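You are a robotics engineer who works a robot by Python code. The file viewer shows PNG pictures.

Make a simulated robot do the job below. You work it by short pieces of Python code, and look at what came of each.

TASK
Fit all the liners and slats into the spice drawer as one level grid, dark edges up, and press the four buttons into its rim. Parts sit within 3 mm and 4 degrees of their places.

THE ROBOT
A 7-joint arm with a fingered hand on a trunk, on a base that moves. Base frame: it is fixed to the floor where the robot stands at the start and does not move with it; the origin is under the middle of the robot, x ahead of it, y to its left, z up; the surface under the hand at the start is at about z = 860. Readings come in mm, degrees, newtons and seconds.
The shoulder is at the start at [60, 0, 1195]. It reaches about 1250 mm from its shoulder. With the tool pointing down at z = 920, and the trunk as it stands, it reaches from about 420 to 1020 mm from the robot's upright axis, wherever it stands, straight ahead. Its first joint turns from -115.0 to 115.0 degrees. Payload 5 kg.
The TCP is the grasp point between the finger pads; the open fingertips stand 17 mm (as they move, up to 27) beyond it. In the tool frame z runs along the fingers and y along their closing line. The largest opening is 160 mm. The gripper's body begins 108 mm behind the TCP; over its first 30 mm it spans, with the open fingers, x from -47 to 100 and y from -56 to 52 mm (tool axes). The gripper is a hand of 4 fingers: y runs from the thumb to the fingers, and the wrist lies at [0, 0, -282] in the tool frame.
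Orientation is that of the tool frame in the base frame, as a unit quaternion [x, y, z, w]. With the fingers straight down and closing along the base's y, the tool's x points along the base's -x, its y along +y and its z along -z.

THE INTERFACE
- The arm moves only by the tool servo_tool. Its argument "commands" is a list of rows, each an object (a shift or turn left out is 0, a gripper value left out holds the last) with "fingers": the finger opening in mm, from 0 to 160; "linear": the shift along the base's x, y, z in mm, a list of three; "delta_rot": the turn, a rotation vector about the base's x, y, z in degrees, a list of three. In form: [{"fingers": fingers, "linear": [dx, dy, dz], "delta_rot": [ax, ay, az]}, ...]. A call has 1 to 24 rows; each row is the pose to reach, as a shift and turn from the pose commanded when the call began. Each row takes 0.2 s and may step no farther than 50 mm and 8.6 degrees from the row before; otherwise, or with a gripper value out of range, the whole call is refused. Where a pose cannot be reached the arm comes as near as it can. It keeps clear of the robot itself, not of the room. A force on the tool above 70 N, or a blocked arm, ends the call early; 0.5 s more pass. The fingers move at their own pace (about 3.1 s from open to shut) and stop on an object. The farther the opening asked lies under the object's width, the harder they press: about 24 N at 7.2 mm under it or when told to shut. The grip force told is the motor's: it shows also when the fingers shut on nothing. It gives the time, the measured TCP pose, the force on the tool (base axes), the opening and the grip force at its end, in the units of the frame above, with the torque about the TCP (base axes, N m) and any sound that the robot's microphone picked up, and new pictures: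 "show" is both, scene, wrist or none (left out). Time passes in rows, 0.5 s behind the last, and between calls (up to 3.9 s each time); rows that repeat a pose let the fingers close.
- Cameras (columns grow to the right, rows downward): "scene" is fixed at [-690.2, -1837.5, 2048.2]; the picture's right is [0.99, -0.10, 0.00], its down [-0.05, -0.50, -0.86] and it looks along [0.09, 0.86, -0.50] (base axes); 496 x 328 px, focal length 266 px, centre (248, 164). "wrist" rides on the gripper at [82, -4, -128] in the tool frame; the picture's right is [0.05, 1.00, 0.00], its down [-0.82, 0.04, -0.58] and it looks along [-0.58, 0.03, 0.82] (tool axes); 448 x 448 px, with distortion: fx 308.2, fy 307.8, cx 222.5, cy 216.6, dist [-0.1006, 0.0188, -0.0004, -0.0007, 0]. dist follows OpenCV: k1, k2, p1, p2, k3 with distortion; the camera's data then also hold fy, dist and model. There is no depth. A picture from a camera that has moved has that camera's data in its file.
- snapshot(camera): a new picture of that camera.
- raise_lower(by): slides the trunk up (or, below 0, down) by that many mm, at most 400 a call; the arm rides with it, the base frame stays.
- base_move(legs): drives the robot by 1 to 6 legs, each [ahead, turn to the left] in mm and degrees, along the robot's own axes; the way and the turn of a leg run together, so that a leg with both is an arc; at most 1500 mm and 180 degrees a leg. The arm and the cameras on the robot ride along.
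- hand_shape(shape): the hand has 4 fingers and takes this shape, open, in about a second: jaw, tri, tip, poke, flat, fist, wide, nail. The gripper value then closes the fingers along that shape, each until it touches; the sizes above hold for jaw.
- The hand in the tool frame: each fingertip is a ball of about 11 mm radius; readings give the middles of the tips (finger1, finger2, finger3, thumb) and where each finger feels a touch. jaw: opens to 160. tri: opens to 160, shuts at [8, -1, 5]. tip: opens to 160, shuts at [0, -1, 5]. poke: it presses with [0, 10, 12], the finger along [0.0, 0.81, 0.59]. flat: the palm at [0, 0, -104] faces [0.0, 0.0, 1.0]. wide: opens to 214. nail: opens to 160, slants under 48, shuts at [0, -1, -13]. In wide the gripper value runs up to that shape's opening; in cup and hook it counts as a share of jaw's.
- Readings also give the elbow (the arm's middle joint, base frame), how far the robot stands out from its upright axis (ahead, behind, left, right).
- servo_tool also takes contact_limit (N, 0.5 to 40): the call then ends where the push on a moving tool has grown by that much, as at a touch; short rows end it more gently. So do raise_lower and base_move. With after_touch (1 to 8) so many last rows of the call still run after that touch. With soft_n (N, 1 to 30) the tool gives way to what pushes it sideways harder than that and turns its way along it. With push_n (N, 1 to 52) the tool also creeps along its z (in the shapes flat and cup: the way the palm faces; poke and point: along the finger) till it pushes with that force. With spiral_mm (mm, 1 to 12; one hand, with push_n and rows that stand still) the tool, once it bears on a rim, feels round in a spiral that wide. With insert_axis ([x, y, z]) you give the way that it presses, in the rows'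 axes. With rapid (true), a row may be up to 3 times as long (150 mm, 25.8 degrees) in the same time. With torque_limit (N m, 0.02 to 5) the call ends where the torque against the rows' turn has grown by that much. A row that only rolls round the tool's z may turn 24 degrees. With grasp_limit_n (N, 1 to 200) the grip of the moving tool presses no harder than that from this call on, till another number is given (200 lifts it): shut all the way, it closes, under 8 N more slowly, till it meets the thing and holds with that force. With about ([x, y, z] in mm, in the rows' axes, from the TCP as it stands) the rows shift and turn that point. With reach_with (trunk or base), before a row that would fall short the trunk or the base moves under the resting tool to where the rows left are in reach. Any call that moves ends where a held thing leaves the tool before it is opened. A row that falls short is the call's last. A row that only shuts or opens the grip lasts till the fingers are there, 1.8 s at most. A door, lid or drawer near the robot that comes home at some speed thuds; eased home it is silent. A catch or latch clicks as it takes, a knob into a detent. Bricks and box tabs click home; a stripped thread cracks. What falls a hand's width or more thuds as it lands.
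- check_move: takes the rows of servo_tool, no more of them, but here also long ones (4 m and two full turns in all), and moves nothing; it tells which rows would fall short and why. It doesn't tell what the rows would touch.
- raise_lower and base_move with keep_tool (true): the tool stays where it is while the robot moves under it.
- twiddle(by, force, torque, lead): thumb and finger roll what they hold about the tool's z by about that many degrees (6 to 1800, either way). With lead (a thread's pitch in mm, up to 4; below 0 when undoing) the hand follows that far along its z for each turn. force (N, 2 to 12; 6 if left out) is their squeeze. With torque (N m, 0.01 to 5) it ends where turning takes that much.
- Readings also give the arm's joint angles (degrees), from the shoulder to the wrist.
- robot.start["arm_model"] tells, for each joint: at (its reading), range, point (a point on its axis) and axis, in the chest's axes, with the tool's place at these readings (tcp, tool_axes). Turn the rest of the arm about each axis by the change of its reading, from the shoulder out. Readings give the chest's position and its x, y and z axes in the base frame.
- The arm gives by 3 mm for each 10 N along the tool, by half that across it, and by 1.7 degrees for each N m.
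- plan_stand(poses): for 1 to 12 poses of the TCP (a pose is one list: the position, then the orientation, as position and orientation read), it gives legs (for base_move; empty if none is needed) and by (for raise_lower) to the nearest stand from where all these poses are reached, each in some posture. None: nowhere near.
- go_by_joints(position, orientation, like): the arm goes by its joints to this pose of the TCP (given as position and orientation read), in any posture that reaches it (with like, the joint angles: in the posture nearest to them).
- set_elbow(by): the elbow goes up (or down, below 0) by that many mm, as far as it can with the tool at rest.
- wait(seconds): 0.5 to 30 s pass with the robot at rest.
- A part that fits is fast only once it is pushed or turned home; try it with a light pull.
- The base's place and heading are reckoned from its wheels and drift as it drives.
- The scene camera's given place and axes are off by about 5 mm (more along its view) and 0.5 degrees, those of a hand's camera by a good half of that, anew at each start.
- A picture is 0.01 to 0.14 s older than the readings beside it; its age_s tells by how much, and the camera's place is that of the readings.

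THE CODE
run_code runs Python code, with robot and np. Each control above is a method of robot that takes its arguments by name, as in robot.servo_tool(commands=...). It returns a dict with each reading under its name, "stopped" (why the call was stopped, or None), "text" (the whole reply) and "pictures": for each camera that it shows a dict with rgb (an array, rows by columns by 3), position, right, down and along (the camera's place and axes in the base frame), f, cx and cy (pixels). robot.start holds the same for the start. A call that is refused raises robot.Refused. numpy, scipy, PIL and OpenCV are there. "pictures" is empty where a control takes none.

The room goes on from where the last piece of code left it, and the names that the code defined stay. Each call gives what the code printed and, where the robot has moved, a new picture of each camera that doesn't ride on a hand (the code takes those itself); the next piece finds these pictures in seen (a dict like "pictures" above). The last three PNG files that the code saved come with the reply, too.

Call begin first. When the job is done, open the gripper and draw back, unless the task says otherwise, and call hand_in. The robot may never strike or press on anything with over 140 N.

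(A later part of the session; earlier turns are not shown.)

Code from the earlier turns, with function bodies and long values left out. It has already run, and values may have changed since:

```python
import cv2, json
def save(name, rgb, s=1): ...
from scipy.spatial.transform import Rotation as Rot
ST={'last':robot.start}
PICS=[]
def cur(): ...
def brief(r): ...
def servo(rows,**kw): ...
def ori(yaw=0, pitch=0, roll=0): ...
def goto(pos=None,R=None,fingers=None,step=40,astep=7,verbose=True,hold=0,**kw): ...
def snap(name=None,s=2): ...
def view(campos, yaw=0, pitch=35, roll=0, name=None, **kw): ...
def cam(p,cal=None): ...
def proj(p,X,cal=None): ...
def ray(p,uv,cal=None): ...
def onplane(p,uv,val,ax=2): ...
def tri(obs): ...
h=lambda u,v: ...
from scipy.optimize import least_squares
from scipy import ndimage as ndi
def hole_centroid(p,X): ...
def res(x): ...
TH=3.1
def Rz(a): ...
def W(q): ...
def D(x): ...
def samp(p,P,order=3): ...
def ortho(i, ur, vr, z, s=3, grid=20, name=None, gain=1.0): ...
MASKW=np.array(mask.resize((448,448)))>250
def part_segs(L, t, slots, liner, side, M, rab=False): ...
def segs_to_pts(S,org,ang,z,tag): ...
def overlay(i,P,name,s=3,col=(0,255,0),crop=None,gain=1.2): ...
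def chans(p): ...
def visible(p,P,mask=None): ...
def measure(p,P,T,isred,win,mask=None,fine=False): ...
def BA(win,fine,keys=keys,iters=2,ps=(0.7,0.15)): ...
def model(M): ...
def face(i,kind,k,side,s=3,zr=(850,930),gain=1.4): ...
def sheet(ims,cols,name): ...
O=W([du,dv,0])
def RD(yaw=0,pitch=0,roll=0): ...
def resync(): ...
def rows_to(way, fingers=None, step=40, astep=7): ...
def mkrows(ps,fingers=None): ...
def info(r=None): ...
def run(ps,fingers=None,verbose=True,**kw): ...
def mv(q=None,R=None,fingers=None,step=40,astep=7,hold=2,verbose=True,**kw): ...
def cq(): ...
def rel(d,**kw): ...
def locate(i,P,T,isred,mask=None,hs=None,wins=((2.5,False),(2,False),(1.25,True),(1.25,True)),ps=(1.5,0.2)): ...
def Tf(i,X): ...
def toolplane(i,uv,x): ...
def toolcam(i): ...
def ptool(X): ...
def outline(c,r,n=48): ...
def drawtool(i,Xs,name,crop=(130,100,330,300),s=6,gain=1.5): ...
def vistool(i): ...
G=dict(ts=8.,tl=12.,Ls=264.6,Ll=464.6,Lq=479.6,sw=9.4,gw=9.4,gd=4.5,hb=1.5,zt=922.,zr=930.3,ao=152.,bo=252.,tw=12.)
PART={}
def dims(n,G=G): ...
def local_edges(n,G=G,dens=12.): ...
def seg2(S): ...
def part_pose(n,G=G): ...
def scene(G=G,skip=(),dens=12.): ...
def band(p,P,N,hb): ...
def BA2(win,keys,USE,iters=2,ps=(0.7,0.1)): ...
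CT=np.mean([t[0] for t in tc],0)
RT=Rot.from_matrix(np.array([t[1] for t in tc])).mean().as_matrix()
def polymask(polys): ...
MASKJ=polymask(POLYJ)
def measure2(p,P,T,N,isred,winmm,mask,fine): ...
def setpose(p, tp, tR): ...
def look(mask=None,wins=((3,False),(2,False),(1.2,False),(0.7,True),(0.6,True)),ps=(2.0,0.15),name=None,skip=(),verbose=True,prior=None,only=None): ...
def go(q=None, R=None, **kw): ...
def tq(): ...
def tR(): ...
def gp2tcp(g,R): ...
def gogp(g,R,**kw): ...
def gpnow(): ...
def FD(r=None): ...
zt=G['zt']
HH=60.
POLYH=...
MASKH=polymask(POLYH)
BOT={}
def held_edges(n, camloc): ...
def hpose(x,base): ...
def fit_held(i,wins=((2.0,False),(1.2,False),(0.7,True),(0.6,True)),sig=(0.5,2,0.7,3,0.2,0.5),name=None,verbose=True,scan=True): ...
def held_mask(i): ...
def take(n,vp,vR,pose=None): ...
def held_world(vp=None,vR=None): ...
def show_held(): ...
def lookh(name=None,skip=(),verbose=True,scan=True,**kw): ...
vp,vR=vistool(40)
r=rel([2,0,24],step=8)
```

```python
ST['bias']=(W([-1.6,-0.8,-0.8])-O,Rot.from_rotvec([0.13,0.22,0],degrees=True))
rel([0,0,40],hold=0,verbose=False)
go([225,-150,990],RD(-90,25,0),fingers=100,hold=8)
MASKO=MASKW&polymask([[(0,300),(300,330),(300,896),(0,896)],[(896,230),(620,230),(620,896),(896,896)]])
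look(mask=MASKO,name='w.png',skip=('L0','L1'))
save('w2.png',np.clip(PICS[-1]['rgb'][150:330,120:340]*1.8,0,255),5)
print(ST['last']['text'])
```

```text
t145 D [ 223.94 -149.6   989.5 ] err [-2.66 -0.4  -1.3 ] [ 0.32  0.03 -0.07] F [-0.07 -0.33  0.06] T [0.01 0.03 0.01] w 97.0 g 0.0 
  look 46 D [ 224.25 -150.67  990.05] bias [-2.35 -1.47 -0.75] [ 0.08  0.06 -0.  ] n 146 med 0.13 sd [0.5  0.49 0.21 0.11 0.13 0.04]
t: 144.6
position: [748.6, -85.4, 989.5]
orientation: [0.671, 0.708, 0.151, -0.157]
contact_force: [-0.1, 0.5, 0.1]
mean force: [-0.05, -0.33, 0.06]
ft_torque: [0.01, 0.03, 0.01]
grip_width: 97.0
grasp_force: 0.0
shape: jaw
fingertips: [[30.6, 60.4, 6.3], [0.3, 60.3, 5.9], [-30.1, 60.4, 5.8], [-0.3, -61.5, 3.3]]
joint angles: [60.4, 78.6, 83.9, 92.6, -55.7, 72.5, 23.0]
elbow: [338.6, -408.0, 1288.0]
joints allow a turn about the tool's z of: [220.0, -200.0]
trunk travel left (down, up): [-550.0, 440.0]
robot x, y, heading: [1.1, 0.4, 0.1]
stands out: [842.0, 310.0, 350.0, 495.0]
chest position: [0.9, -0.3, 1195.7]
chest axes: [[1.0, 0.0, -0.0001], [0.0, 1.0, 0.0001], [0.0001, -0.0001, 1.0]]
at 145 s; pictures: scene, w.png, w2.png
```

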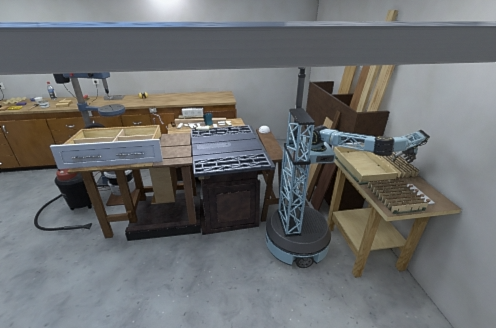

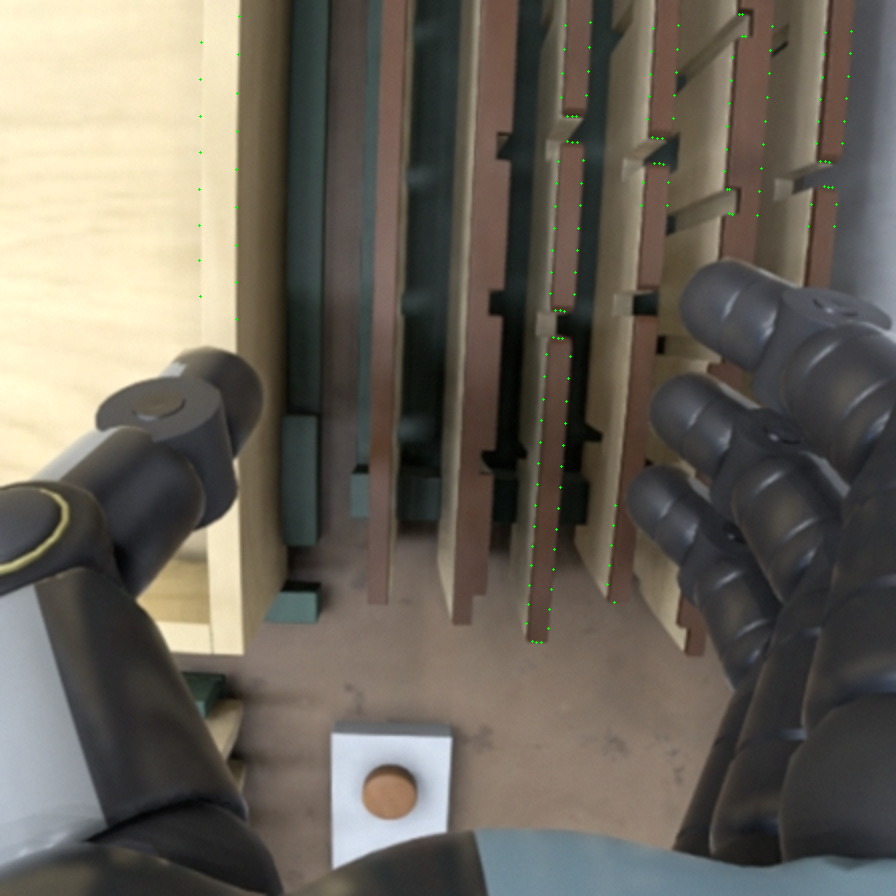

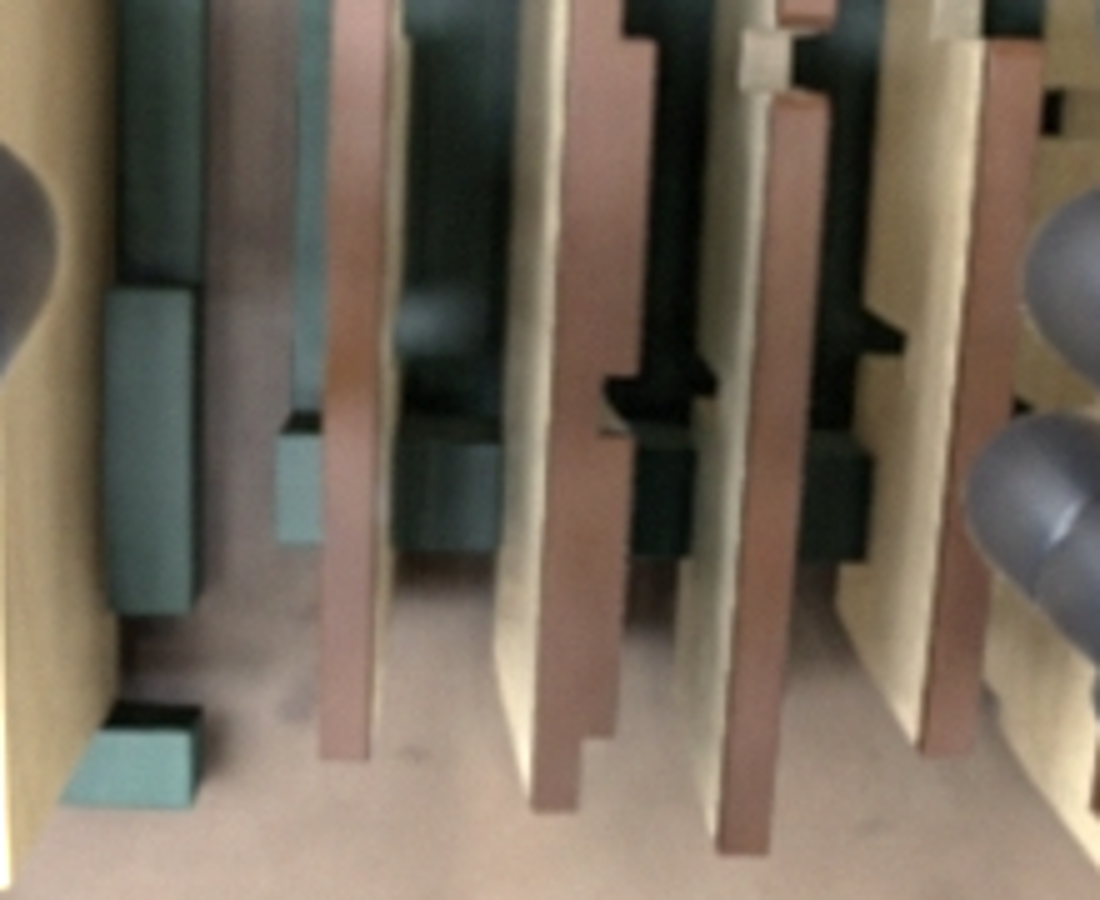

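```python
print('corner',D(tri([(18,h(135,62)),(19,h(158,32)),(6,h(627,795)),(4,h(766,725))])[0]))
for i,uv in [(12,(625,560)),(12,(613,740)),(11,(608,740)),(14,(870,190)),(13,None)]:
    if uv: print('wall',D(onplane(PICS[i],h(*uv),0)))
print('table edge',D(onplane(PICS[18],h(200,62),860)),D(onplane(PICS[16],h(800,80),860)))
print('cab/wall',D(onplane(PICS[18],h(70,0),W([0,0,0])[0]+366,0)))
def refit(i,parts,mask,wins=((6,False),(3,False),(1.5,False),(0.7,True),(0.6,True)),name=None,along=True):
    p=PICS[i]
    for n in parts:
        o,Rm=part_pose(n); P,T,N=local_edges(n,G,5.); x=np.zeros(3)
        def wp(x): 
            R2=Rz(x[2])@Rm; return W(P@R2.T+o+Rm@[x[0],x[1],0]),T@R2.T@Rz(TH).T,N@R2.T@Rz(TH).T
        for win,fine in wins:
            Q,T2,N2=wp(x); dz=band(p,Q,N2,G['hb'])-Q
            idx,uv,nn,w=measure2(p,Q+dz,T2,N2,np.ones(len(Q),bool),win,mask,fine)
            s=least_squares(lambda y:np.concatenate([((proj(p,(wp(y)[0]+dz)[idx])-uv)*nn).sum(1)*w/0.5,y/[2 if along else 0.01,5,0.3]]),x,loss='cauchy',f_scale=1.5); x=s.x
        o2=o+Rm@[x[0],x[1],0]
        if PART[n]['where']=='rack': G[n+'u'],G[n+'v']=o2[:2]; G[n+'y']+=x[2]
        else: PART[n]['pose']=(o2,Rz(x[2])@Rm)
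        R2=Rz(x[2])@Rm
        print('  refit',n,o2,'ang %.2f'%np.degrees(np.arctan2(R2[1,0],R2[0,0])),'n',len(idx),'med %.2f'%(np.median(np.abs(s.fun))*.5))
    if name:
        P,T,N,tags,hs=scene(dens=8.); P=band(p,P,N,G['hb']); overlay(i,P[visible(p,P,mask)[0]],name,2)
refit(46,['L0','L1'],MASKO,name='w.png')
```

```text
corner [383.05 325.11 859.78]
wall [  385.91 -1013.15     0.  ]
wall [  385.83 -1451.       0.  ]
wall [  386.56 -1337.11     0.  ]
wall [  383.4  -1271.54     0.  ]
table edge [383.06 289.45 860.  ] [ 383.08 -308.46  860.  ]
cab/wall [384.06 323.65 921.95]
  refit L0 [200.4   -0.43 923.81] ang 90.17 n 69 med 0.27
  refit L1 [235.35  -0.16 923.81] ang 90.00 n 91 med 0.25
at 145 s; pictures: w.png
```

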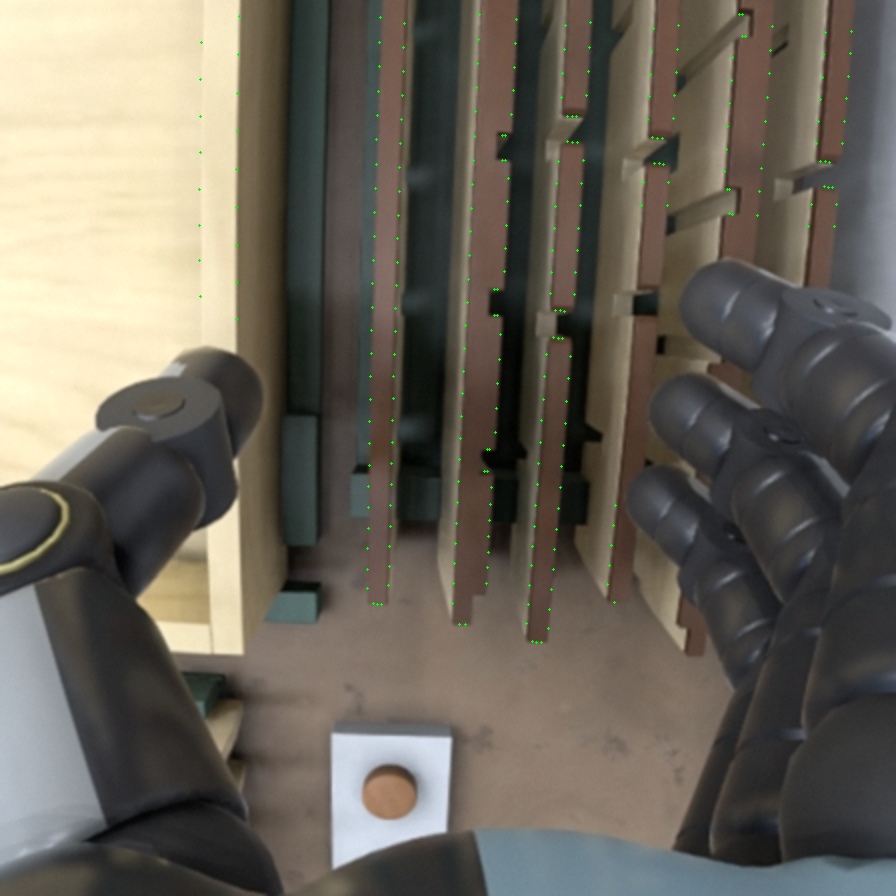

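```python
G['L0y']=0.
go([150,-50,1080],RD(-90,0,0),fingers=13,hold=10)
def chk(way):
    p,R=ST['cmd']; rows=mkrows([(W(q),Q) for q,Q in way]); r=robot.check_move(commands=rows); return r['text']
print(chk([([-134,0,1050],RD(-90,0,4)),([-134,0,950],RD(-90,0,4))]))
print(chk([([-82,0,1050],RD(-90,0,4)),([-82,0,940],RD(-90,0,4))]))
print(chk([([100,0,1080],RD(0)),([100,0,1080],RD(90)),([260,0,930],RD(90,0,4))]))
print(chk([([0,-300,1080],RD(0)),([0,-608,930],RD(0))]))
print(chk([([0,-300,1080],RD(-180)),([0,-608,930],RD(-180))]))
print(chk([([0,0,1080],RD(-180)),([0,234,950],RD(-180))]))
print(chk([([0,0,1080],RD(0)),([0,234,950],RD(0))]))
for uv,z in [((272,166),900),((255,125),900),((283,140),900),((262,230),0)]: print(onplane(seen['scene'],np.array(uv,float),z))
print(ST['last']['joint angles'])
```

```text
t148 D [ 148.6   -50.28 1080.8 ] err [-3.75 -1.76  0.05] [ 0.24  0.05 -0.18] F [0.02 0.02 0.15] T [0.   0.01 0.01] w 12.8 g 0.1 
would fall short: row 1, 2 (row 1: joint 4 at its end (1 is at the shoulder); short by 26.0 mm and 1.0 degrees; the last pose is in reach with the trunk moved by -150.0 mm; with reach_with the robot looks for a place from which the rows are in reach)
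fingertips at the last pose, as now bent (base frame): [[397.0, 74.0, 945.0], [398.0, 44.0, 945.0], [400.0, 14.0, 945.0], [362.0, 42.0, 944.0]]
every row is in reach
fingertips at the last pose, as now bent (base frame): [[449.0, 77.0, 935.0], [450.0, 47.0, 935.0], [452.0, 17.0, 935.0], [414.0, 45.0, 934.0]]
every row is in reach
fingertips at the last pose, as now bent (base frame): [[759.0, 34.0, 925.0], [757.0, 64.0, 925.0], [756.0, 94.0, 925.0], [793.0, 66.0, 924.0]]
every row is in reach
fingertips at the last pose, as now bent (base frame): [[517.0, -541.0, 924.0], [547.0, -540.0, 924.0], [577.0, -538.0, 924.0], [549.0, -576.0, 926.0]]
every row is in reach
fingertips at the last pose, as now bent (base frame): [[579.0, -572.0, 924.0], [549.0, -573.0, 924.0], [519.0, -575.0, 924.0], [547.0, -538.0, 926.0]]
every row is in reach
fingertips at the last pose, as now bent (base frame): [[533.0, 269.0, 944.0], [503.0, 267.0, 944.0], [473.0, 266.0, 944.0], [501.0, 303.0, 946.0]]
every row is in reach
fingertips at the last pose, as now bent (base frame): [[471.0, 300.0, 944.0], [501.0, 301.0, 944.0], [531.0, 303.0, 944.0], [503.0, 265.0, 946.0]]
[-291.63   66.99  900.  ]
[-320.47  994.76  900.  ]
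[-88.1  565.56 900.  ]
[-326.87  243.19    0.  ]
[52.9, 57.6, 84.1, 108.5, -60.2, 75.3, 47.0]
at 148 s; pictures: scene
```

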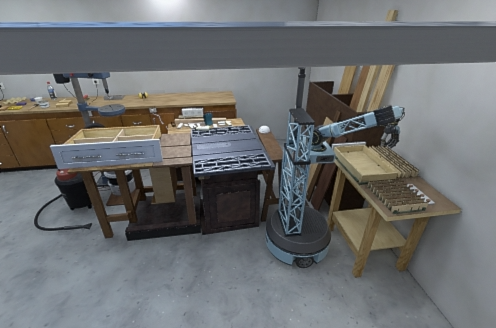

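```python
r=robot.raise_lower(by=-170,keep_tool=True); ST['last']=r; info(); print(r['text'])
print(chk([([-134,0,1050],RD(-90,0,4)),([-134,0,950],RD(-90,0,4))]))
print(chk([([-134,0,1050],RD(-90,0,-4)),([-140,200,935],RD(-90,0,-4))]))
print(chk([([-134,0,1050],RD(-90,0,-4)),([-140,-150,935],RD(-90,0,-4))]))
look(name='w.png')
```

```text
t150 D [ 150.12  -50.06 1080.5 ] err [-2.23 -1.54 -0.25] [ 0.16  0.14 -0.18] F [-0.25 -0.99  0.7 ] T [ 0.01 -0.03 -0.01] w 12.9 g 0.1 
t: 149.5
position: [669.5, 10.0, 1080.5]
orientation: [0.689, 0.725, 0.0, -0.001]
contact_force: [-0.2, -1.0, 0.7]
ft_torque: [0.01, -0.03, -0.01]
grip_width: 12.9
grasp_force: 0.1
shape: jaw
fingertips: [[30.2, 16.8, 6.2], [-0.3, 16.6, 6.0], [-30.3, 16.1, 5.8], [0.0, -18.9, 3.7]]
joint angles: [54.5, 53.5, 90.3, 103.7, -54.2, 82.1, 43.7]
elbow: [327.6, -300.2, 1402.7]
out of reach, approached as far as the arm can: row 1
trunk travel left (down, up): [-457.0, 533.0]
robot x, y, heading: [1.1, 0.4, 0.1]
stands out: [739.0, 310.0, 350.0, 398.0]
chest position: [-0.5, 0.5, 1103.5]
chest axes: [[1.0, 0.0, 0.0], [0.0, 1.0, 0.0], [0.0, 0.0, 1.0]]
would fall short: row 2 (row 2: joint 4 at its end (1 is at the shoulder); short by 61.0 mm and 0.0 degrees; the last pose is in reach with the trunk moved by -100.0 mm; with reach_with the robot looks for a place from which the rows are in reach)
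fingertips at the last pose, as now bent (base frame): [[396.0, 73.0, 945.0], [397.0, 44.0, 945.0], [399.0, 14.0, 945.0], [361.0, 42.0, 945.0]]
every row is in reach
fingertips at the last pose, as now bent (base frame): [[378.0, 273.0, 928.0], [380.0, 243.0, 928.0], [381.0, 213.0, 928.0], [344.0, 241.0, 932.0]]
every row is in reach
fingertips at the last pose, as now bent (base frame): [[397.0, -77.0, 928.0], [399.0, -107.0, 928.0], [400.0, -137.0, 928.0], [363.0, -109.0, 932.0]]
  look 47 D [ 149.17  -49.74 1081.11] bias [-3.18 -1.22  0.36] [ 0.04 -0.01 -0.03] n 385 med 0.13 sd [0.35 0.23 0.29 0.04 0.07 0.02]
at 149 s; pictures: scene, w.png
```

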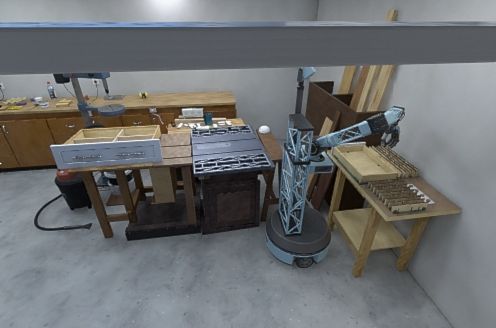

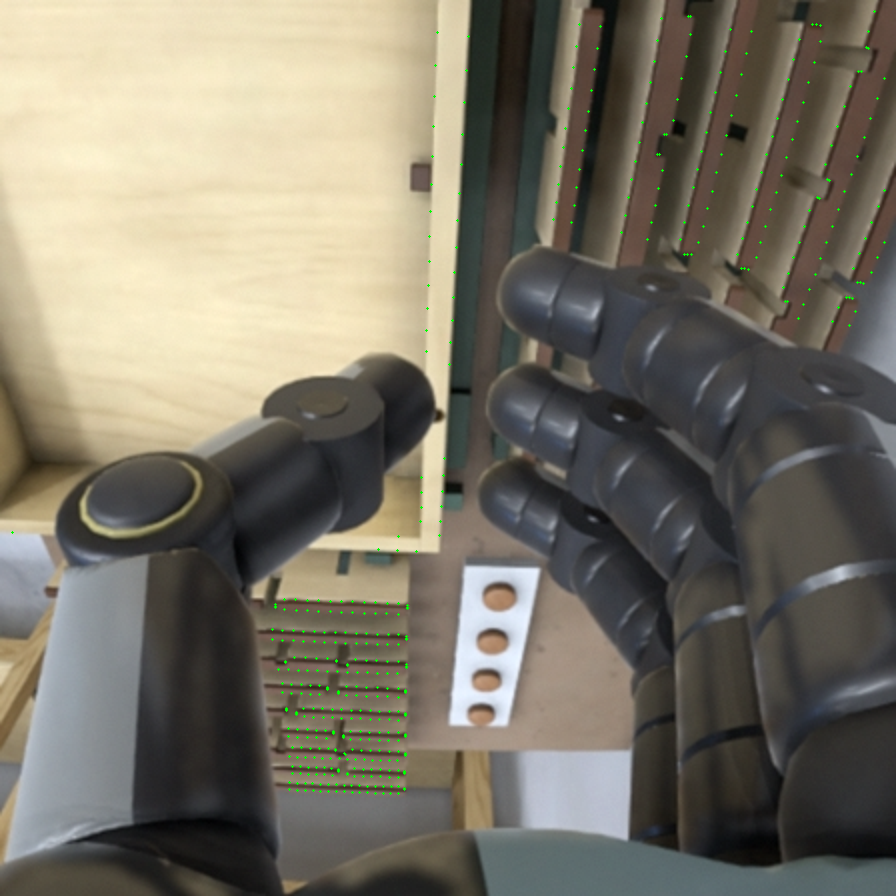

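```python
r=robot.raise_lower(by=-130,keep_tool=True); ST['last']=r; info(); print(r['text'])
print(chk([([-134,0,1050],RD(-90,0,4)),([-134,0,950],RD(-90,0,4))]))
print(chk([([-134,0,1050],RD(-90,0,-4)),([-145,0,935],RD(-90,0,4))]))
look()
```

```text
t150 D [ 149.91  -50.15 1080.1 ] err [-2.44 -1.63 -0.65] [ 0.25  0.22 -0.18] F [ 0.2  -0.01 -0.6 ] T [0.02 0.01 0.  ] w 12.9 g 0.0 
t: 150.5
position: [669.3, 9.9, 1080.1]
orientation: [0.689, 0.725, 0.0, -0.002]
contact_force: [0.2, 0.0, -0.6]
ft_torque: [0.02, 0.01, 0.0]
grip_width: 12.9
grasp_force: 0.0
shape: jaw
fingertips: [[30.2, 16.8, 6.2], [-0.3, 16.6, 6.0], [-30.3, 16.1, 5.8], [0.0, -18.9, 3.7]]
joint angles: [54.7, 52.7, 91.2, 102.7, -53.1, 83.3, 43.1]
elbow: [322.6, -298.2, 1391.7]
out of reach, approached as far as the arm can: row 1
trunk travel left (down, up): [-442.0, 548.0]
robot x, y, heading: [1.1, 0.4, 0.1]
stands out: [738.0, 310.0, 350.0, 395.0]
chest position: [-1.5, -0.6, 1086.4]
chest axes: [[1.0, 0.0, -0.0001], [0.0, 1.0, 0.0], [0.0001, 0.0, 1.0]]
would fall short: row 2 (row 2: joint 4 at its end (1 is at the shoulder); short by 48.0 mm and 0.0 degrees; the last pose is in reach with the trunk moved by -50.0 mm; with reach_with the robot looks for a place from which the rows are in reach)
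fingertips at the last pose, as now bent (base frame): [[396.0, 73.0, 945.0], [397.0, 44.0, 945.0], [399.0, 14.0, 945.0], [361.0, 42.0, 945.0]]
would fall short: row 2 (row 2: joint 4 at its end (1 is at the shoulder); short by 46.0 mm and 4.0 degrees; the last pose is in reach with the trunk moved by -100.0 mm; with reach_with the robot looks for a place from which the rows are in reach)
fingertips at the last pose, as now bent (base frame): [[385.0, 73.0, 930.0], [386.0, 43.0, 930.0], [388.0, 13.0, 930.0], [350.0, 41.0, 930.0]]
  look 48 D [ 148.3  -49.8 1081.1] bias [-4.05 -1.28  0.34] [ 0.05 -0.02  0.01] n 382 med 0.13 sd [0.35 0.23 0.28 0.04 0.07 0.02]
at 150 s; pictures: scene
```

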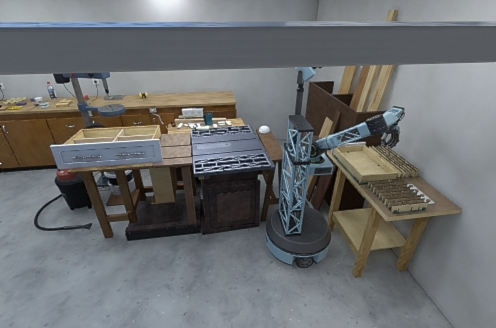

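```python
rel([0,0,100])
r=robot.raise_lower(by=-110); ST['last']=r; print(r['text'])
ST['cmd']=(ST['cmd'][0]+[0,0,-110],ST['cmd'][1]); info()
print(chk([([-134,0,1050],RD(-90,0,4)),([-134,0,950],RD(-90,0,4))]))
print(chk([([-134,0,1050],RD(-90,0,-4)),([-145,0,935],RD(-90,0,4))]))
print(chk([([230,0,1000],RD(-90,0,0)),([230,0,925],RD(-90,0,0))]))
print(chk([([0,-300,1080],RD(0)),([0,-608,930],RD(0))]))
```

```text
t152 D [ 149.22  -50.01 1178.4 ] err [-3.13 -1.49 -2.35] [ 0.32  0.13 -0.18] F [-0.39 -0.59  1.18] T [0.04 0.06 0.02] w 13.1 g 0.1 
t: 152.4
position: [668.7, 10.7, 1170.2]
orientation: [0.689, 0.725, 0.0, -0.002]
contact_force: [0.4, -0.1, -0.1]
ft_torque: [0.01, -0.03, -0.01]
grip_width: 13.1
grasp_force: 0.1
shape: jaw
fingertips: [[30.2, 16.8, 6.2], [-0.3, 16.6, 6.0], [-30.3, 16.1, 5.8], [0.0, -18.9, 3.7]]
joint angles: [54.8, 48.4, 96.1, 94.7, -48.0, 91.4, 39.7]
elbow: [306.4, -280.9, 1410.1]
out of reach, approached as far as the arm can: row 1 (row 1: the arm would meet the robot's body; short by 101.0 mm and 0.0 degrees)
trunk travel left (down, up): [-433.0, 557.0]
robot x, y, heading: [1.1, 0.4, 0.1]
stands out: [738.0, 310.0, 350.0, 375.0]
chest position: [0.7, 1.2, 1078.3]
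chest axes: [[1.0, 0.0, 0.0], [0.0, 1.0, 0.0], [0.0, 0.0, 1.0]]
t152 D [ 149.36  -49.32 1170.2 ] err [-2.99 -0.8  99.45] [ 0.25  0.22 -0.18] F [ 0.39 -0.12 -0.1 ] T [ 0.01 -0.03 -0.01] w 13.1 g 0.1 
every row is in reach
fingertips at the last pose, as now bent (base frame): [[395.0, 75.0, 1045.0], [397.0, 45.0, 1045.0], [398.0, 15.0, 1045.0], [361.0, 43.0, 1044.0]]
every row is in reach
fingertips at the last pose, as now bent (base frame): [[384.0, 74.0, 1030.0], [386.0, 44.0, 1030.0], [387.0, 14.0, 1030.0], [350.0, 42.0, 1029.0]]
would fall short: row 1, 2 (row 1: the arm would meet the robot's body; short by 89.0 mm and 0.0 degrees; another posture of the arm reaches the last pose; with reach_with the robot looks for a place from which the rows are in reach)
fingertips at the last pose, as now bent (base frame): [[758.0, 95.0, 1019.0], [760.0, 65.0, 1018.0], [761.0, 35.0, 1018.0], [724.0, 63.0, 1021.0]]
every row is in reach
fingertips at the last pose, as now bent (base frame): [[515.0, -541.0, 1024.0], [545.0, -539.0, 1023.0], [575.0, -537.0, 1023.0], [547.0, -575.0, 1026.0]]
at 152 s; pictures: scene
```

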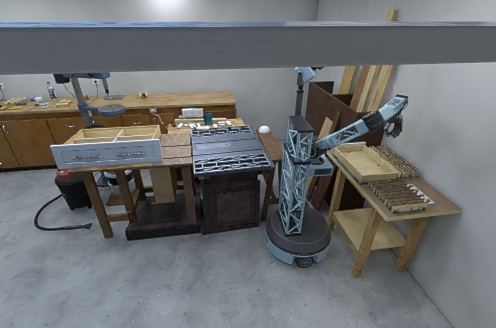

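```python
resync(); ST['cmd']=(ST['cmd'][0]+[2.5,1,0],RD(-90))
r=robot.raise_lower(by=60); ST['last']=r; ST['cmd']=(ST['cmd'][0]+[0,0,60],ST['cmd'][1]); info(); print(r['chest position'],r['joint angles'])
ST['bias']=(W([-2.5,-1,0])-O,Rot.identity())
go([80,0,1080],RD(-90))
ST['cmd']=(ST['cmd'][0],ST['cmd'][1])
go([80,0,1080],RD(0)); go([80,0,1080],RD(90,0,0)); print(ST['last']['text'])
for ro in(0,4,8):
    print(ro,chk([([-134,0,1050],RD(90,0,ro)),([-134,0,945],RD(90,0,ro))]).split('\n')[0])
print(chk([([230,0,1000],RD(90,0,0)),([230,0,925],RD(90,0,0))]))
look(name='w.png',wins=((6,False),(3,False),(2,False),(1.2,False),(0.7,True)),ps=(3,0.4))
```

```text
t154 D [ 147.44  -49.52 1231.2 ] err [-4.46 -1.06  1.  ] [ 0.    0.16 -0.18] F [-0.81 -0.16 -0.1 ] T [ 0.01 -0.02  0.01] w 13.1 g 0.1 
[0.6, -0.2, 1138.4] [54.9, 48.5, 96.1, 94.9, -48.1, 91.4, 39.8]
t155 D [  80.6    -0.43 1080.  ] err [-1.9  -1.43  0.  ] [ 0.08  0.08 -0.18] F [-0.26  0.6  -1.18] T [ 0.01 -0.01  0.01] w 13.1 g 0.1 
t158 D [  79.26    0.64 1079.7 ] err [-3.24 -0.36 -0.3 ] [-0.   -0.11 -0.01] F [ 0.06 -0.06  0.36] T [ 0.03  0.02 -0.01] w 13.1 g 0.0 
t162 D [  79.68    1.12 1079.8 ] err [-2.82  0.12 -0.2 ] [-0.16  0.   -0.1 ] F [-0.38 -0.24  0.02] T [0.04 0.01 0.02] w 13.1 g 0.1 
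t: 161.5
position: [596.4, 57.3, 1079.8]
orientation: [0.725, -0.688, 0.001, 0.001]
contact_force: [-0.3, 0.1, 0.9]
mean force: [-0.37, -0.26, 0.02]
ft_torque: [0.04, 0.01, 0.02]
grip_width: 13.1
grasp_force: 0.1
shape: jaw
fingertips: [[30.2, 16.8, 6.2], [-0.3, 16.6, 6.0], [-30.3, 16.1, 5.8], [0.0, -18.9, 3.7]]
joint angles: [51.9, 73.8, 106.4, 115.9, -68.2, 97.0, -115.3]
elbow: [385.1, -348.6, 1290.2]
joints allow a turn about the tool's z of: [340.0, -60.0]
trunk travel left (down, up): [-493.0, 497.0]
robot x, y, heading: [1.1, 0.4, 0.1]
stands out: [672.0, 310.0, 350.0, 427.0]
chest position: [-1.1, -0.2, 1138.5]
chest axes: [[1.0, 0.0, 0.0], [0.0, 1.0, -0.0001], [0.0, 0.0001, 1.0]]
0 would fall short: row 2 (row 2: joint 4 at its end (1 is at the shoulder); short by 71.0 mm and 0.0 degrees; the last pose is in reach with the trunk moved by -100.0 mm; with reach_with the robot looks for a place from which the rows are in reach)
4 would fall short: row 2 (row 2: joint 4 at its end (1 is at the shoulder); short by 21.0 mm and 0.0 degrees; the last pose is in reach with the trunk moved by -50.0 mm; with reach_with the robot looks for a place from which the rows are in reach)
8 every row is in reach
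every row is in reach
fingertips at the last pose, as now bent (base frame): [[728.0, 33.0, 919.0], [726.0, 63.0, 919.0], [725.0, 93.0, 919.0], [762.0, 65.0, 921.0]]
  look 49 D [  81.08    0.62 1080.07] bias [-1.42 -0.38  0.07] [-0.05 -0.11 -0.01] n 240 med 0.13 sd [0.47 0.79 0.66 0.13 0.1  0.07]
at 161 s; pictures: scene, w.png
```

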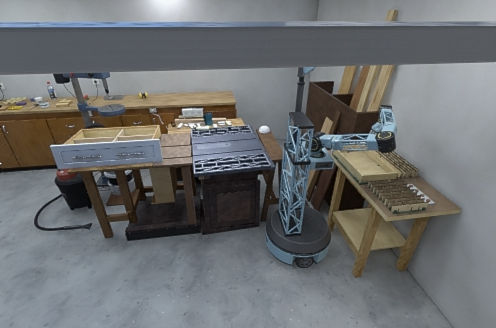

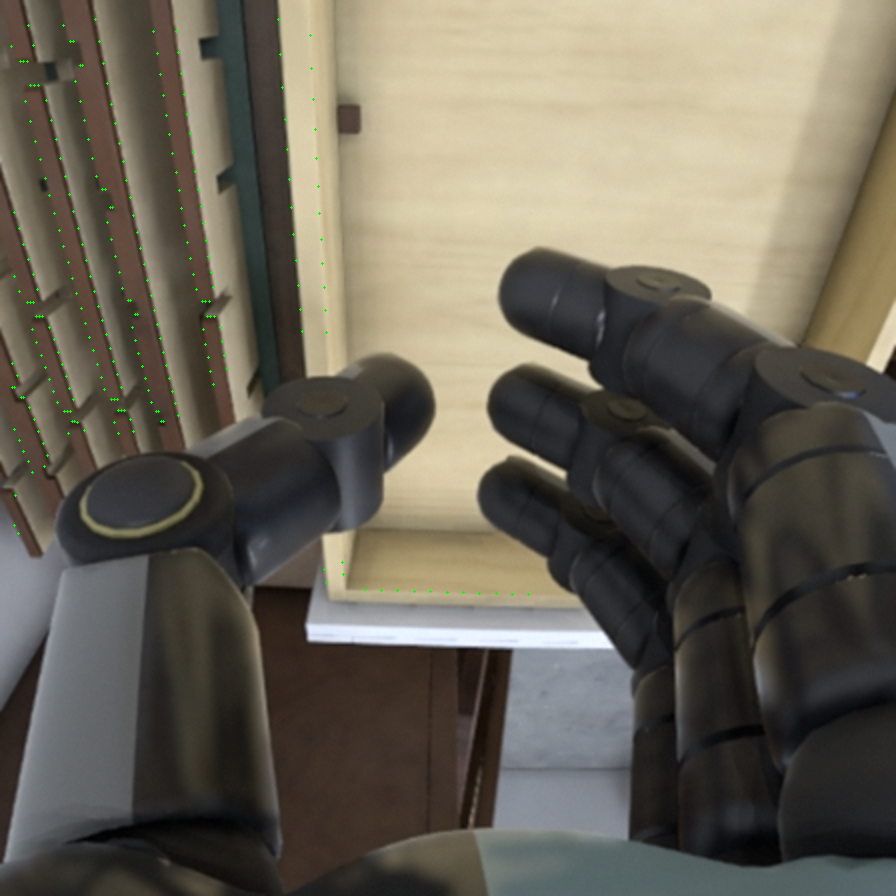

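```python
r=robot.set_elbow(by=110); ST['last']=r; info(); print(r['joint angles'],r['elbow'])
z0=r['chest position'][2]
r=robot.raise_lower(by=-70); ST['last']=r; print(r['text'].split('\n')[-9:]); dz=r['chest position'][2]-z0
ST['cmd']=(ST['cmd'][0]+[0,0,-70 if abs(dz+70)<4 else dz],ST['cmd'][1]); info()
for ro in(0,4,8):
    print(ro,chk([([-134,0,1050],RD(90,0,ro)),([-134,0,945],RD(90,0,ro))]).split('\n')[0])
print(chk([([230,0,1000],RD(90,0,0)),([230,0,925],RD(90,0,0))]))
```

```text
t163 D [  80.09    1.3  1079.2 ] err [-2.41  0.3  -0.8 ] [-0.24  0.09 -0.18] F [-0.66  0.74  0.4 ] T [-0.04 -0.02  0.02] w 13.1 g 0.0 
[55.2, 59.3, 97.4, 115.8, -59.3, 83.0, -122.1] [338.8, -327.5, 1397.5]
['fingertips: [[30.2, 16.8, 6.2], [-0.3, 16.6, 6.0], [-30.3, 16.1, 5.8], [0.0, -18.9, 3.7]]', 'joint angles: [55.3, 59.0, 97.2, 115.8, -59.1, 82.7, -122.4]', 'elbow: [335.0, -322.4, 1336.8]', "out of reach, approached as far as the arm can: row 1 (row 1: the arm would meet the robot's body; short by 10.0 mm and 0.0 degrees)", 'trunk travel left (down, up): [-433.0, 557.0]', 'robot x, y, heading: [1.1, 0.4, 0.1]', 'stands out: [672.0, 310.0, 350.0, 415.0]', 'chest position: [0.8, -0.1, 1077.6]', 'chest axes: [[1.0, 0.0, -0.0002], [0.0, 1.0, 0.0001], [0.0002, -0.0001, 1.0]]']
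t164 D [  79.97    0.81 1021.2 ] err [-2.53 -0.19  0.3 ] [-0.08  0.08 -0.18] F [ 0.43  0.48 -0.9 ] T [0.03 0.05 0.03] w 13.1 g 0.0 
0 would fall short: row 2 (row 2: joint 4 at its end (1 is at the shoulder); short by 9.0 mm and 0.0 degrees; the last pose is in reach with the trunk moved by -50.0 mm; with reach_with the robot looks for a place from which the rows are in reach)
4 every row is in reach
8 every row is in reach
would fall short: row 1, 2 (row 1: the arm would meet the robot's body; short by 116.0 mm and 0.0 degrees; another posture of the arm reaches the last pose; with reach_with the robot looks for a place from which the rows are in reach)
fingertips at the last pose, as now bent (base frame): [[728.0, 33.0, 919.0], [726.0, 63.0, 919.0], [725.0, 93.0, 919.0], [762.0, 65.0, 921.0]]
at 164 s; pictures: scene
```

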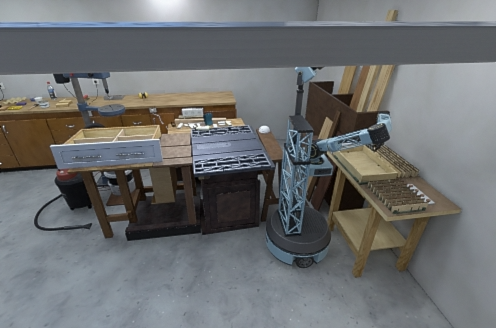

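```python
def trunk(by):
    z0=ST['last']['chest position'][2]; r=robot.raise_lower(by=by); ST['last']=r; dz=r['chest position'][2]-z0
    ST['cmd']=(ST['cmd'][0]+[0,0,by if abs(dz-by)<3 else dz],ST['cmd'][1]); print('trunk',r['chest position'][2],[l for l in r['text'].split('\n') if 'reach' in l]); info()
trunk(70)
print(chk([([230,0,1000],RD(90,0,0)),([230,0,925],RD(90,0,0))]).split('\n')[0])
R=RD(90,0,1)
gogp([235,0,zt+70],R,fingers=13); look(wins=((5,False),(3,False),(2,False),(1.2,False),(0.7,True)),skip=('L0','L1'))
gogp([235,0,zt+22],R); look(skip=('L0','L1')); refit(ST['pic'],['L0','L1'],MASKJ,name='w.png',wins=((3,False),(1.5,False),(0.7,True),(0.6,True)))
print(ST['last']['joint angles'],ST['last']['elbow'],ST['last']['stands out'])
```

```text
trunk 1148.4 []
t166 D [  78.99   -0.54 1090.9 ] err [-3.51 -1.54  0.  ] [-0.16  0.   -0.18] F [ 0.77 -0.54  0.1 ] T [ 0.01 -0.   -0.01] w 13.1 g 0.0 
every row is in reach
t167 D [234.54  -2.06 998.5 ] err [-2.47 -2.43 -0.23] [-0.02  0.03 -0.27] F [ 0.92 -0.38 -0.42] T [-0.01 -0.02  0.  ] w 13.1 g 0.2 
  look 50 D [236.49  -1.45 997.52] bias [-0.51 -1.83 -1.21] [-0.02 -0.01 -0.04] n 200 med 0.12 sd [0.35 0.22 0.17 0.06 0.09 0.02]
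t168 D [234.55   1.85 952.  ] err [-1.55  0.02 -0.01] [-0.08 -0.12 -0.14] F [ 0.49  0.15 -1.01] T [-0.03 -0.01  0.  ] w 13.1 g 0.1 
  look 51 D [235.96   0.64 951.93] bias [-0.14 -1.19 -0.08] [-0.03 -0.17 -0.1 ] n 171 med 0.14 sd [0.25 0.16 0.13 0.04 0.08 0.02]
  refit L0 [201.01  -0.74 923.81] ang 90.13 n 49 med 0.10
  refit L1 [235.43  -0.56 923.81] ang 90.05 n 108 med 0.20
[40.2, 70.5, 80.6, 96.7, -70.6, 79.6, -130.0] [447.6, -272.1, 1307.6] [827.0, 310.0, 350.0, 366.0]
at 168 s; pictures: scene, w.png
```

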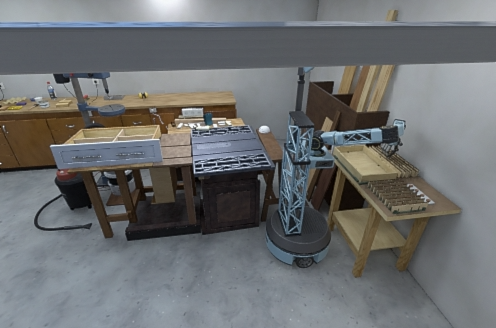

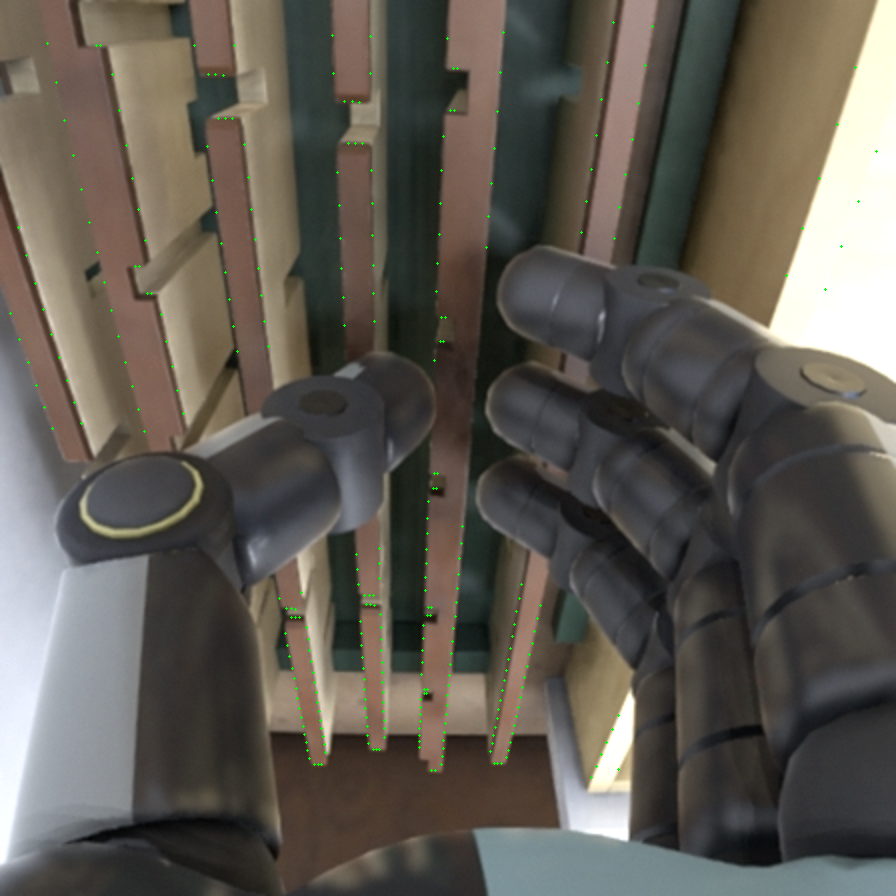

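```python
def step(d,hold=3,**kw):
    r=rel(d,hold=hold,verbose=False,**kw); return FD()
def press(Ft,maxd=12,F=None,kz=3.3,maxstep=1.5):
    if F is None: F=FD()
    tot=0
    for k in range(25):
        if F[2]>Ft-0.7 or tot>=maxd: break
        dz=min(maxstep,max(0.4,(Ft-F[2])/kz)); tot+=dz; F=step([0,0,-dz])
    return F
def rep(F,ref):
    r=ST['last']; t=r.get('touch') or [None]*4
    print(gpnow()-ref,F,r['grip_width'],[None if x is None else (x[1],x[2]) for x in t])
ref=np.array([231,-8,zt])
gogp([235,-8,zt+13],R,verbose=False); look(skip=('L0','L1'))
F=press(3); rep(F,ref)
for du in [-1.5,-1.5,-1.5,-1.5,1.5,1.5,1.5,-1.5,-1.5]:
    F=step([du,0,0]); F=press(5,F=F); rep(F,ref)
look(name='w.png',skip=('L0','L1','L2'),wins=((4,False),(2,False),(1.2,False),(0.7,True)))
```

```text
look 52 D [235.9   -8.72 942.18] bias [ 0.17 -1.91  0.31] [-0.   -0.43 -0.19] n 174 med 0.19 sd [0.25 0.15 0.13 0.04 0.08 0.02]
[ 4.33 -0.71 10.36] [-1.1   0.32  2.9 ] 13.2 [None, None, None, (-27.0, 14.5)]
[ 2.83 -0.71  2.82] [-3.48  0.14  4.4 ] 13.3 [(29.9, 7.2), None, None, (-31.3, 7.0)]
[ 1.33 -0.71  2.82] [-2.67 -0.27  5.43] 12.6 [(31.3, 8.3), (31.4, 8.4), (31.4, 8.0), (-32.8, 7.4)]
[-0.17 -0.71  2.82] [0.33 0.2  5.91] 12.6 [(30.1, 7.6), (29.7, 8.0), (29.9, 8.5), (-32.9, 7.2)]
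[-1.67 -0.71  2.82] [ 4.78 -0.04  5.03] 14.3 [(30.0, 7.9), (30.3, 7.7), (30.8, 8.4), (-33.1, 5.5)]
[-0.17 -0.71  2.82] [ 4.3  -1.51  6.63] 12.3 [(30.7, 8.3), (30.7, 7.9), (31.2, 7.8), (-32.1, 6.9)]
[ 1.33 -0.71  2.82] [ 1.06 -0.39  7.43] 12.9 [(31.3, 7.5), (31.9, 7.6), (33.2, 8.0), (-30.7, 6.3)]
[ 2.83 -0.71  2.82] [-2.52  0.28  5.19] 13.3 [(30.9, 7.1), (30.8, 6.5), None, (-31.1, 6.1)]
[ 1.33 -0.71  2.82] [-2.1  0.5  6.3] 12.4 [(29.6, 7.2), (27.1, 6.7), (30.7, 6.2), (-32.1, 5.9)]
[-0.17 -0.71  2.82] [0.26 0.18 5.42] 13.7 [(32.0, 6.8), (30.9, 7.3), (31.3, 7.1), (-33.0, 6.3)]
  look 53 D [231.19  -7.99 932.65] bias [-0.04 -1.18  1.34] [-0.05 -0.51 -0.14] n 92 med 0.17 sd [0.3  0.15 0.12 0.04 0.1  0.03]
at 191 s; pictures: scene, w.png
```

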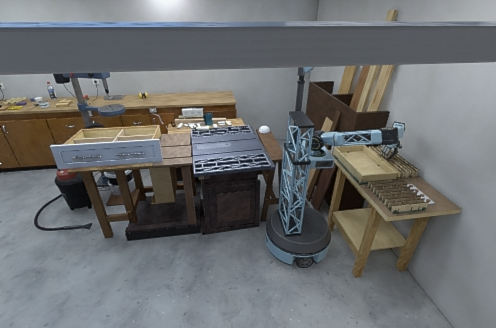

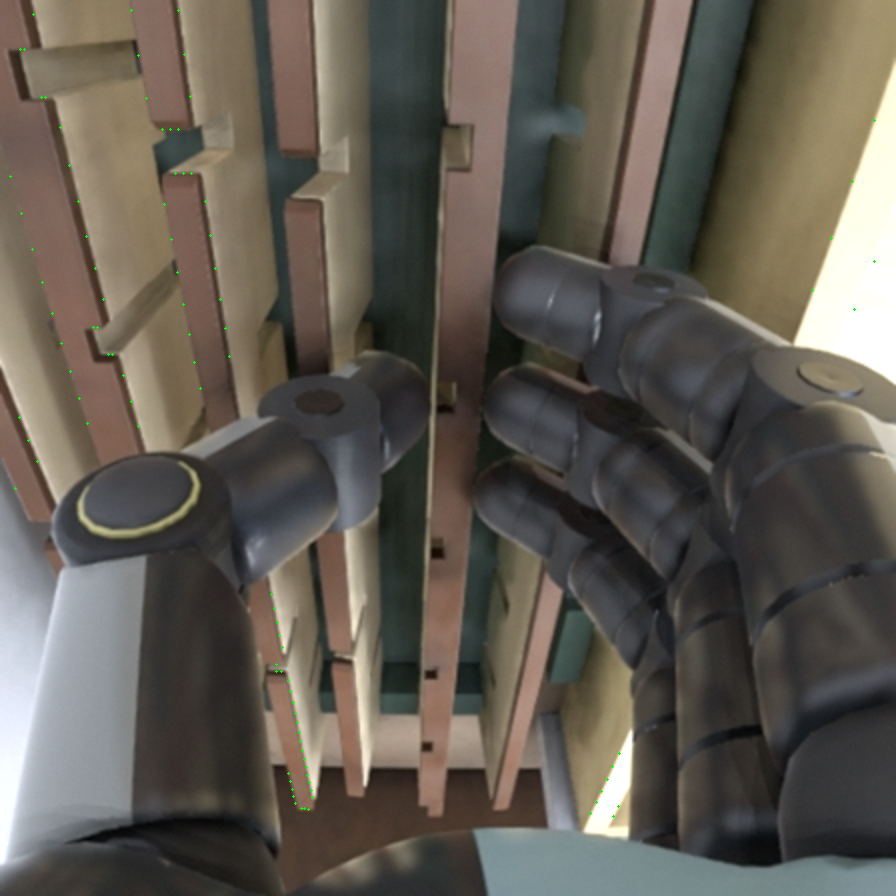

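```python
ST['bias']=(W([0.1,-1.5,-0.2])-O,ST['bias'][1])
r=mv(fingers=10,hold=6,verbose=False); F=FD(); rep(F,ref)
F=press(9); rep(F,ref)
for du in [1,-2,2,-1]:
    F=step([du,0,0]); F=press(12,F=F); rep(F,ref)
b=ST['bias']
look(name='w.png',skip=('L0','L1','L2'),wins=((4,False),(2,False),(1.2,False),(0.7,True))); print(ST['last']['fingertips'])
ST['bias']=b
```

```text
[-0.23 -0.31  2.31] [ 0.53 -0.46  3.15] 11.5 [(9.8, 5.8), (6.4, 5.7), (6.2, 6.0), (-6.6, 7.2)]
[-0.23 -0.31 -2.18] [ 3.13 -1.51  9.55] 10.8 [(23.1, 4.7), (24.1, 5.9), (24.1, 5.0), (-6.6, 7.0)]
[ 0.77 -0.31 -3.66] [ 2.8  -1.48 11.76] 10.8 [(19.9, 5.8), (23.9, 5.2), (24.1, 5.3), (-8.4, 6.2)]
[-1.23 -0.31 -3.66] [ 6.65 -1.96 11.77] 10.9 [(19.2, 5.2), (23.9, 4.5), (23.6, 5.7), (-8.1, 6.4)]
[ 0.77 -0.31 -3.66] [ 3.42 -1.1  11.86] 10.8 [(20.9, 5.2), (24.1, 4.4), (23.5, 5.9), (-8.7, 6.0)]
[-0.23 -0.31 -3.66] [ 5.23 -1.75 12.02] 10.5 [(20.3, 5.2), (24.3, 5.1), (23.6, 5.6), (-7.0, 6.2)]
  look 54 D [231.41  -8.   929.86] bias [ 0.18 -1.19  4.51] [ 0.06 -0.32 -0.22] n 84 med 0.14 sd [0.33 0.17 0.12 0.05 0.11 0.03]
[[30.0, 14.0, 5.0], [0.3, 13.8, 5.1], [-29.9, 13.6, 5.6], [0.1, -16.2, 3.5]]
at 205 s; pictures: scene, w.png
```

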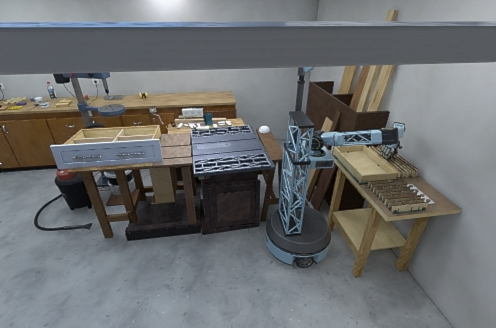

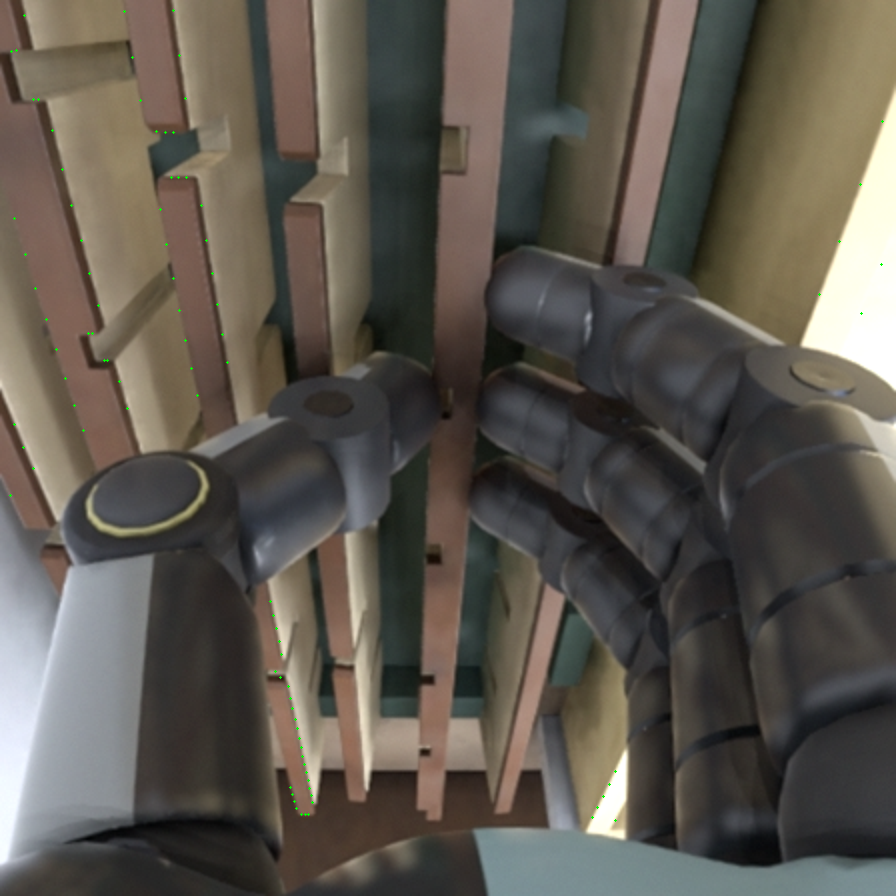

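```python
F=step([1.8,0,0]); F=press(14,F=F); rep(F,ref)
r=mv(fingers=0,hold=6,verbose=False); rep(FD(),ref); print(r['fingertips'],r['grasp_force'])
b=ST['bias']; ST['bias']=(W([0.18,-1.2,4.5])-O,b[1])
look(skip=('L0','L1','L2'),wins=((4,False),(2,False),(1.2,False),(0.7,True)),mask=MASKJ)
vp,vR=ST['vis']; take('L1',vp,vR,(np.array([D(vp)[0]-0.8,G['L1v'],G['zt']]),Rz(90))); print(ST['hbase'][0])
ST['bias']=b
for k in range(6): F=step([0,0,2.5],hold=2); rep(F,ref)
lookh('w.png',skip=('L0','L2'))
r=robot.wait(seconds=8); ST['last']=r; rep(FD(),ref)
lookh(skip=('L0','L2'))
```

```text
[ 1.57 -0.31 -5.06] [ 3.6  -2.17 15.66] 11.1 [(23.5, 4.7), (25.5, 4.7), (23.9, 5.1), (-13.8, 5.6)]
[ 1.57 -0.31 -5.06] [ 3.01 -1.92 14.64] 10.2 [(13.2, 5.0), (12.7, 4.7), (12.0, 4.4), (-6.7, 4.7)]
[[29.3, 12.6, 5.0], [0.0, 12.4, 5.3], [-31.1, 13.2, 5.9], [-0.2, -15.9, 2.7]] 24.5
  look 55 D [232.01  -8.09 928.92] bias [-1.02 -1.29  4.98] [-0.   -0.27 -0.27] n 87 med 0.14 sd [0.33 0.15 0.13 0.05 0.11 0.03]
[-7.53  0.74  5.13]
[ 1.57 -0.31 -2.56] [ 0.89 -1.42  6.84] 10.2 [(9.7, 4.9), (9.0, 4.8), (8.9, 5.5), (-7.0, 4.9)]
[ 1.57 -0.31 -0.06] [ 2.1  -1.03  2.64] 10.2 [(9.6, 4.8), (8.8, 4.8), (8.5, 5.0), (-6.0, 5.0)]
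[ 1.57 -0.31  2.44] [ 2.2  -0.08 -0.05] 10.2 [(9.5, 6.2), (6.3, 5.1), (9.1, 6.3), (-7.3, 5.2)]
[ 1.57 -0.31  4.94] [ 0.3  -0.08 -1.44] 8.9 [(5.0, 5.7), (5.5, 6.5), (6.2, 5.7), (-6.9, 5.8)]
[ 1.57 -0.31  7.44] [-0.09  0.09 -2.23] 8.3 [(5.2, 6.1), (5.6, 5.8), (4.7, 5.2), (-7.7, 6.2)]
[ 1.57 -0.31  9.94] [-0.19 -0.03 -2.35] 8.3 [(4.6, 5.6), (4.6, 5.9), (4.3, 5.8), (-7.2, 6.3)]
  held L1 x [-0.24 -0.24  0.52 -0.08 -0.06  0.2 ] o [-7.77  0.51  5.64] n 110 bot 35 med 0.25 sd [0.14 0.07 0.46 0.1  0.13 0.03]
  look 56 D [232.13  -8.02 937.89] bias [-0.9  -1.21 -1.04] [-0.09 -0.47  0.13] n 85 med 0.13 sd [0.28 0.16 0.13 0.05 0.09 0.03]
  part top [231.52  -0.26 932.25] bottom ends [ 232.47 -239.79  872.4 ] [230.83 239.19 872.09] lean -0.13
[ 0.57 -0.03  9.09] [ 0.41 -0.07 -2.04] 7.6 [(5.3, 6.4), (5.0, 6.0), (5.0, 6.0), (-7.3, 5.6)]
  held L1 x [ 0.04 -0.36 -0.43  5.17  0.15  0.19] o [-7.49  0.38  4.7 ] n 93 bot 0 med 0.20 sd [0.15 0.14 0.63 3.27 0.16 0.03]
  look 57 D [232.36  -8.15 938.35] bias [-0.66 -1.34 -0.59] [-0.04 -0.47  0.1 ] n 88 med 0.14 sd [0.28 0.15 0.13 0.04 0.09 0.03]
  part top [231.9   -0.66 933.65] bottom ends [ 238.19 -240.33  874.71] [236.84 238.64 873.13] lean -5.37
at 223 s; pictures: scene, w.png
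```

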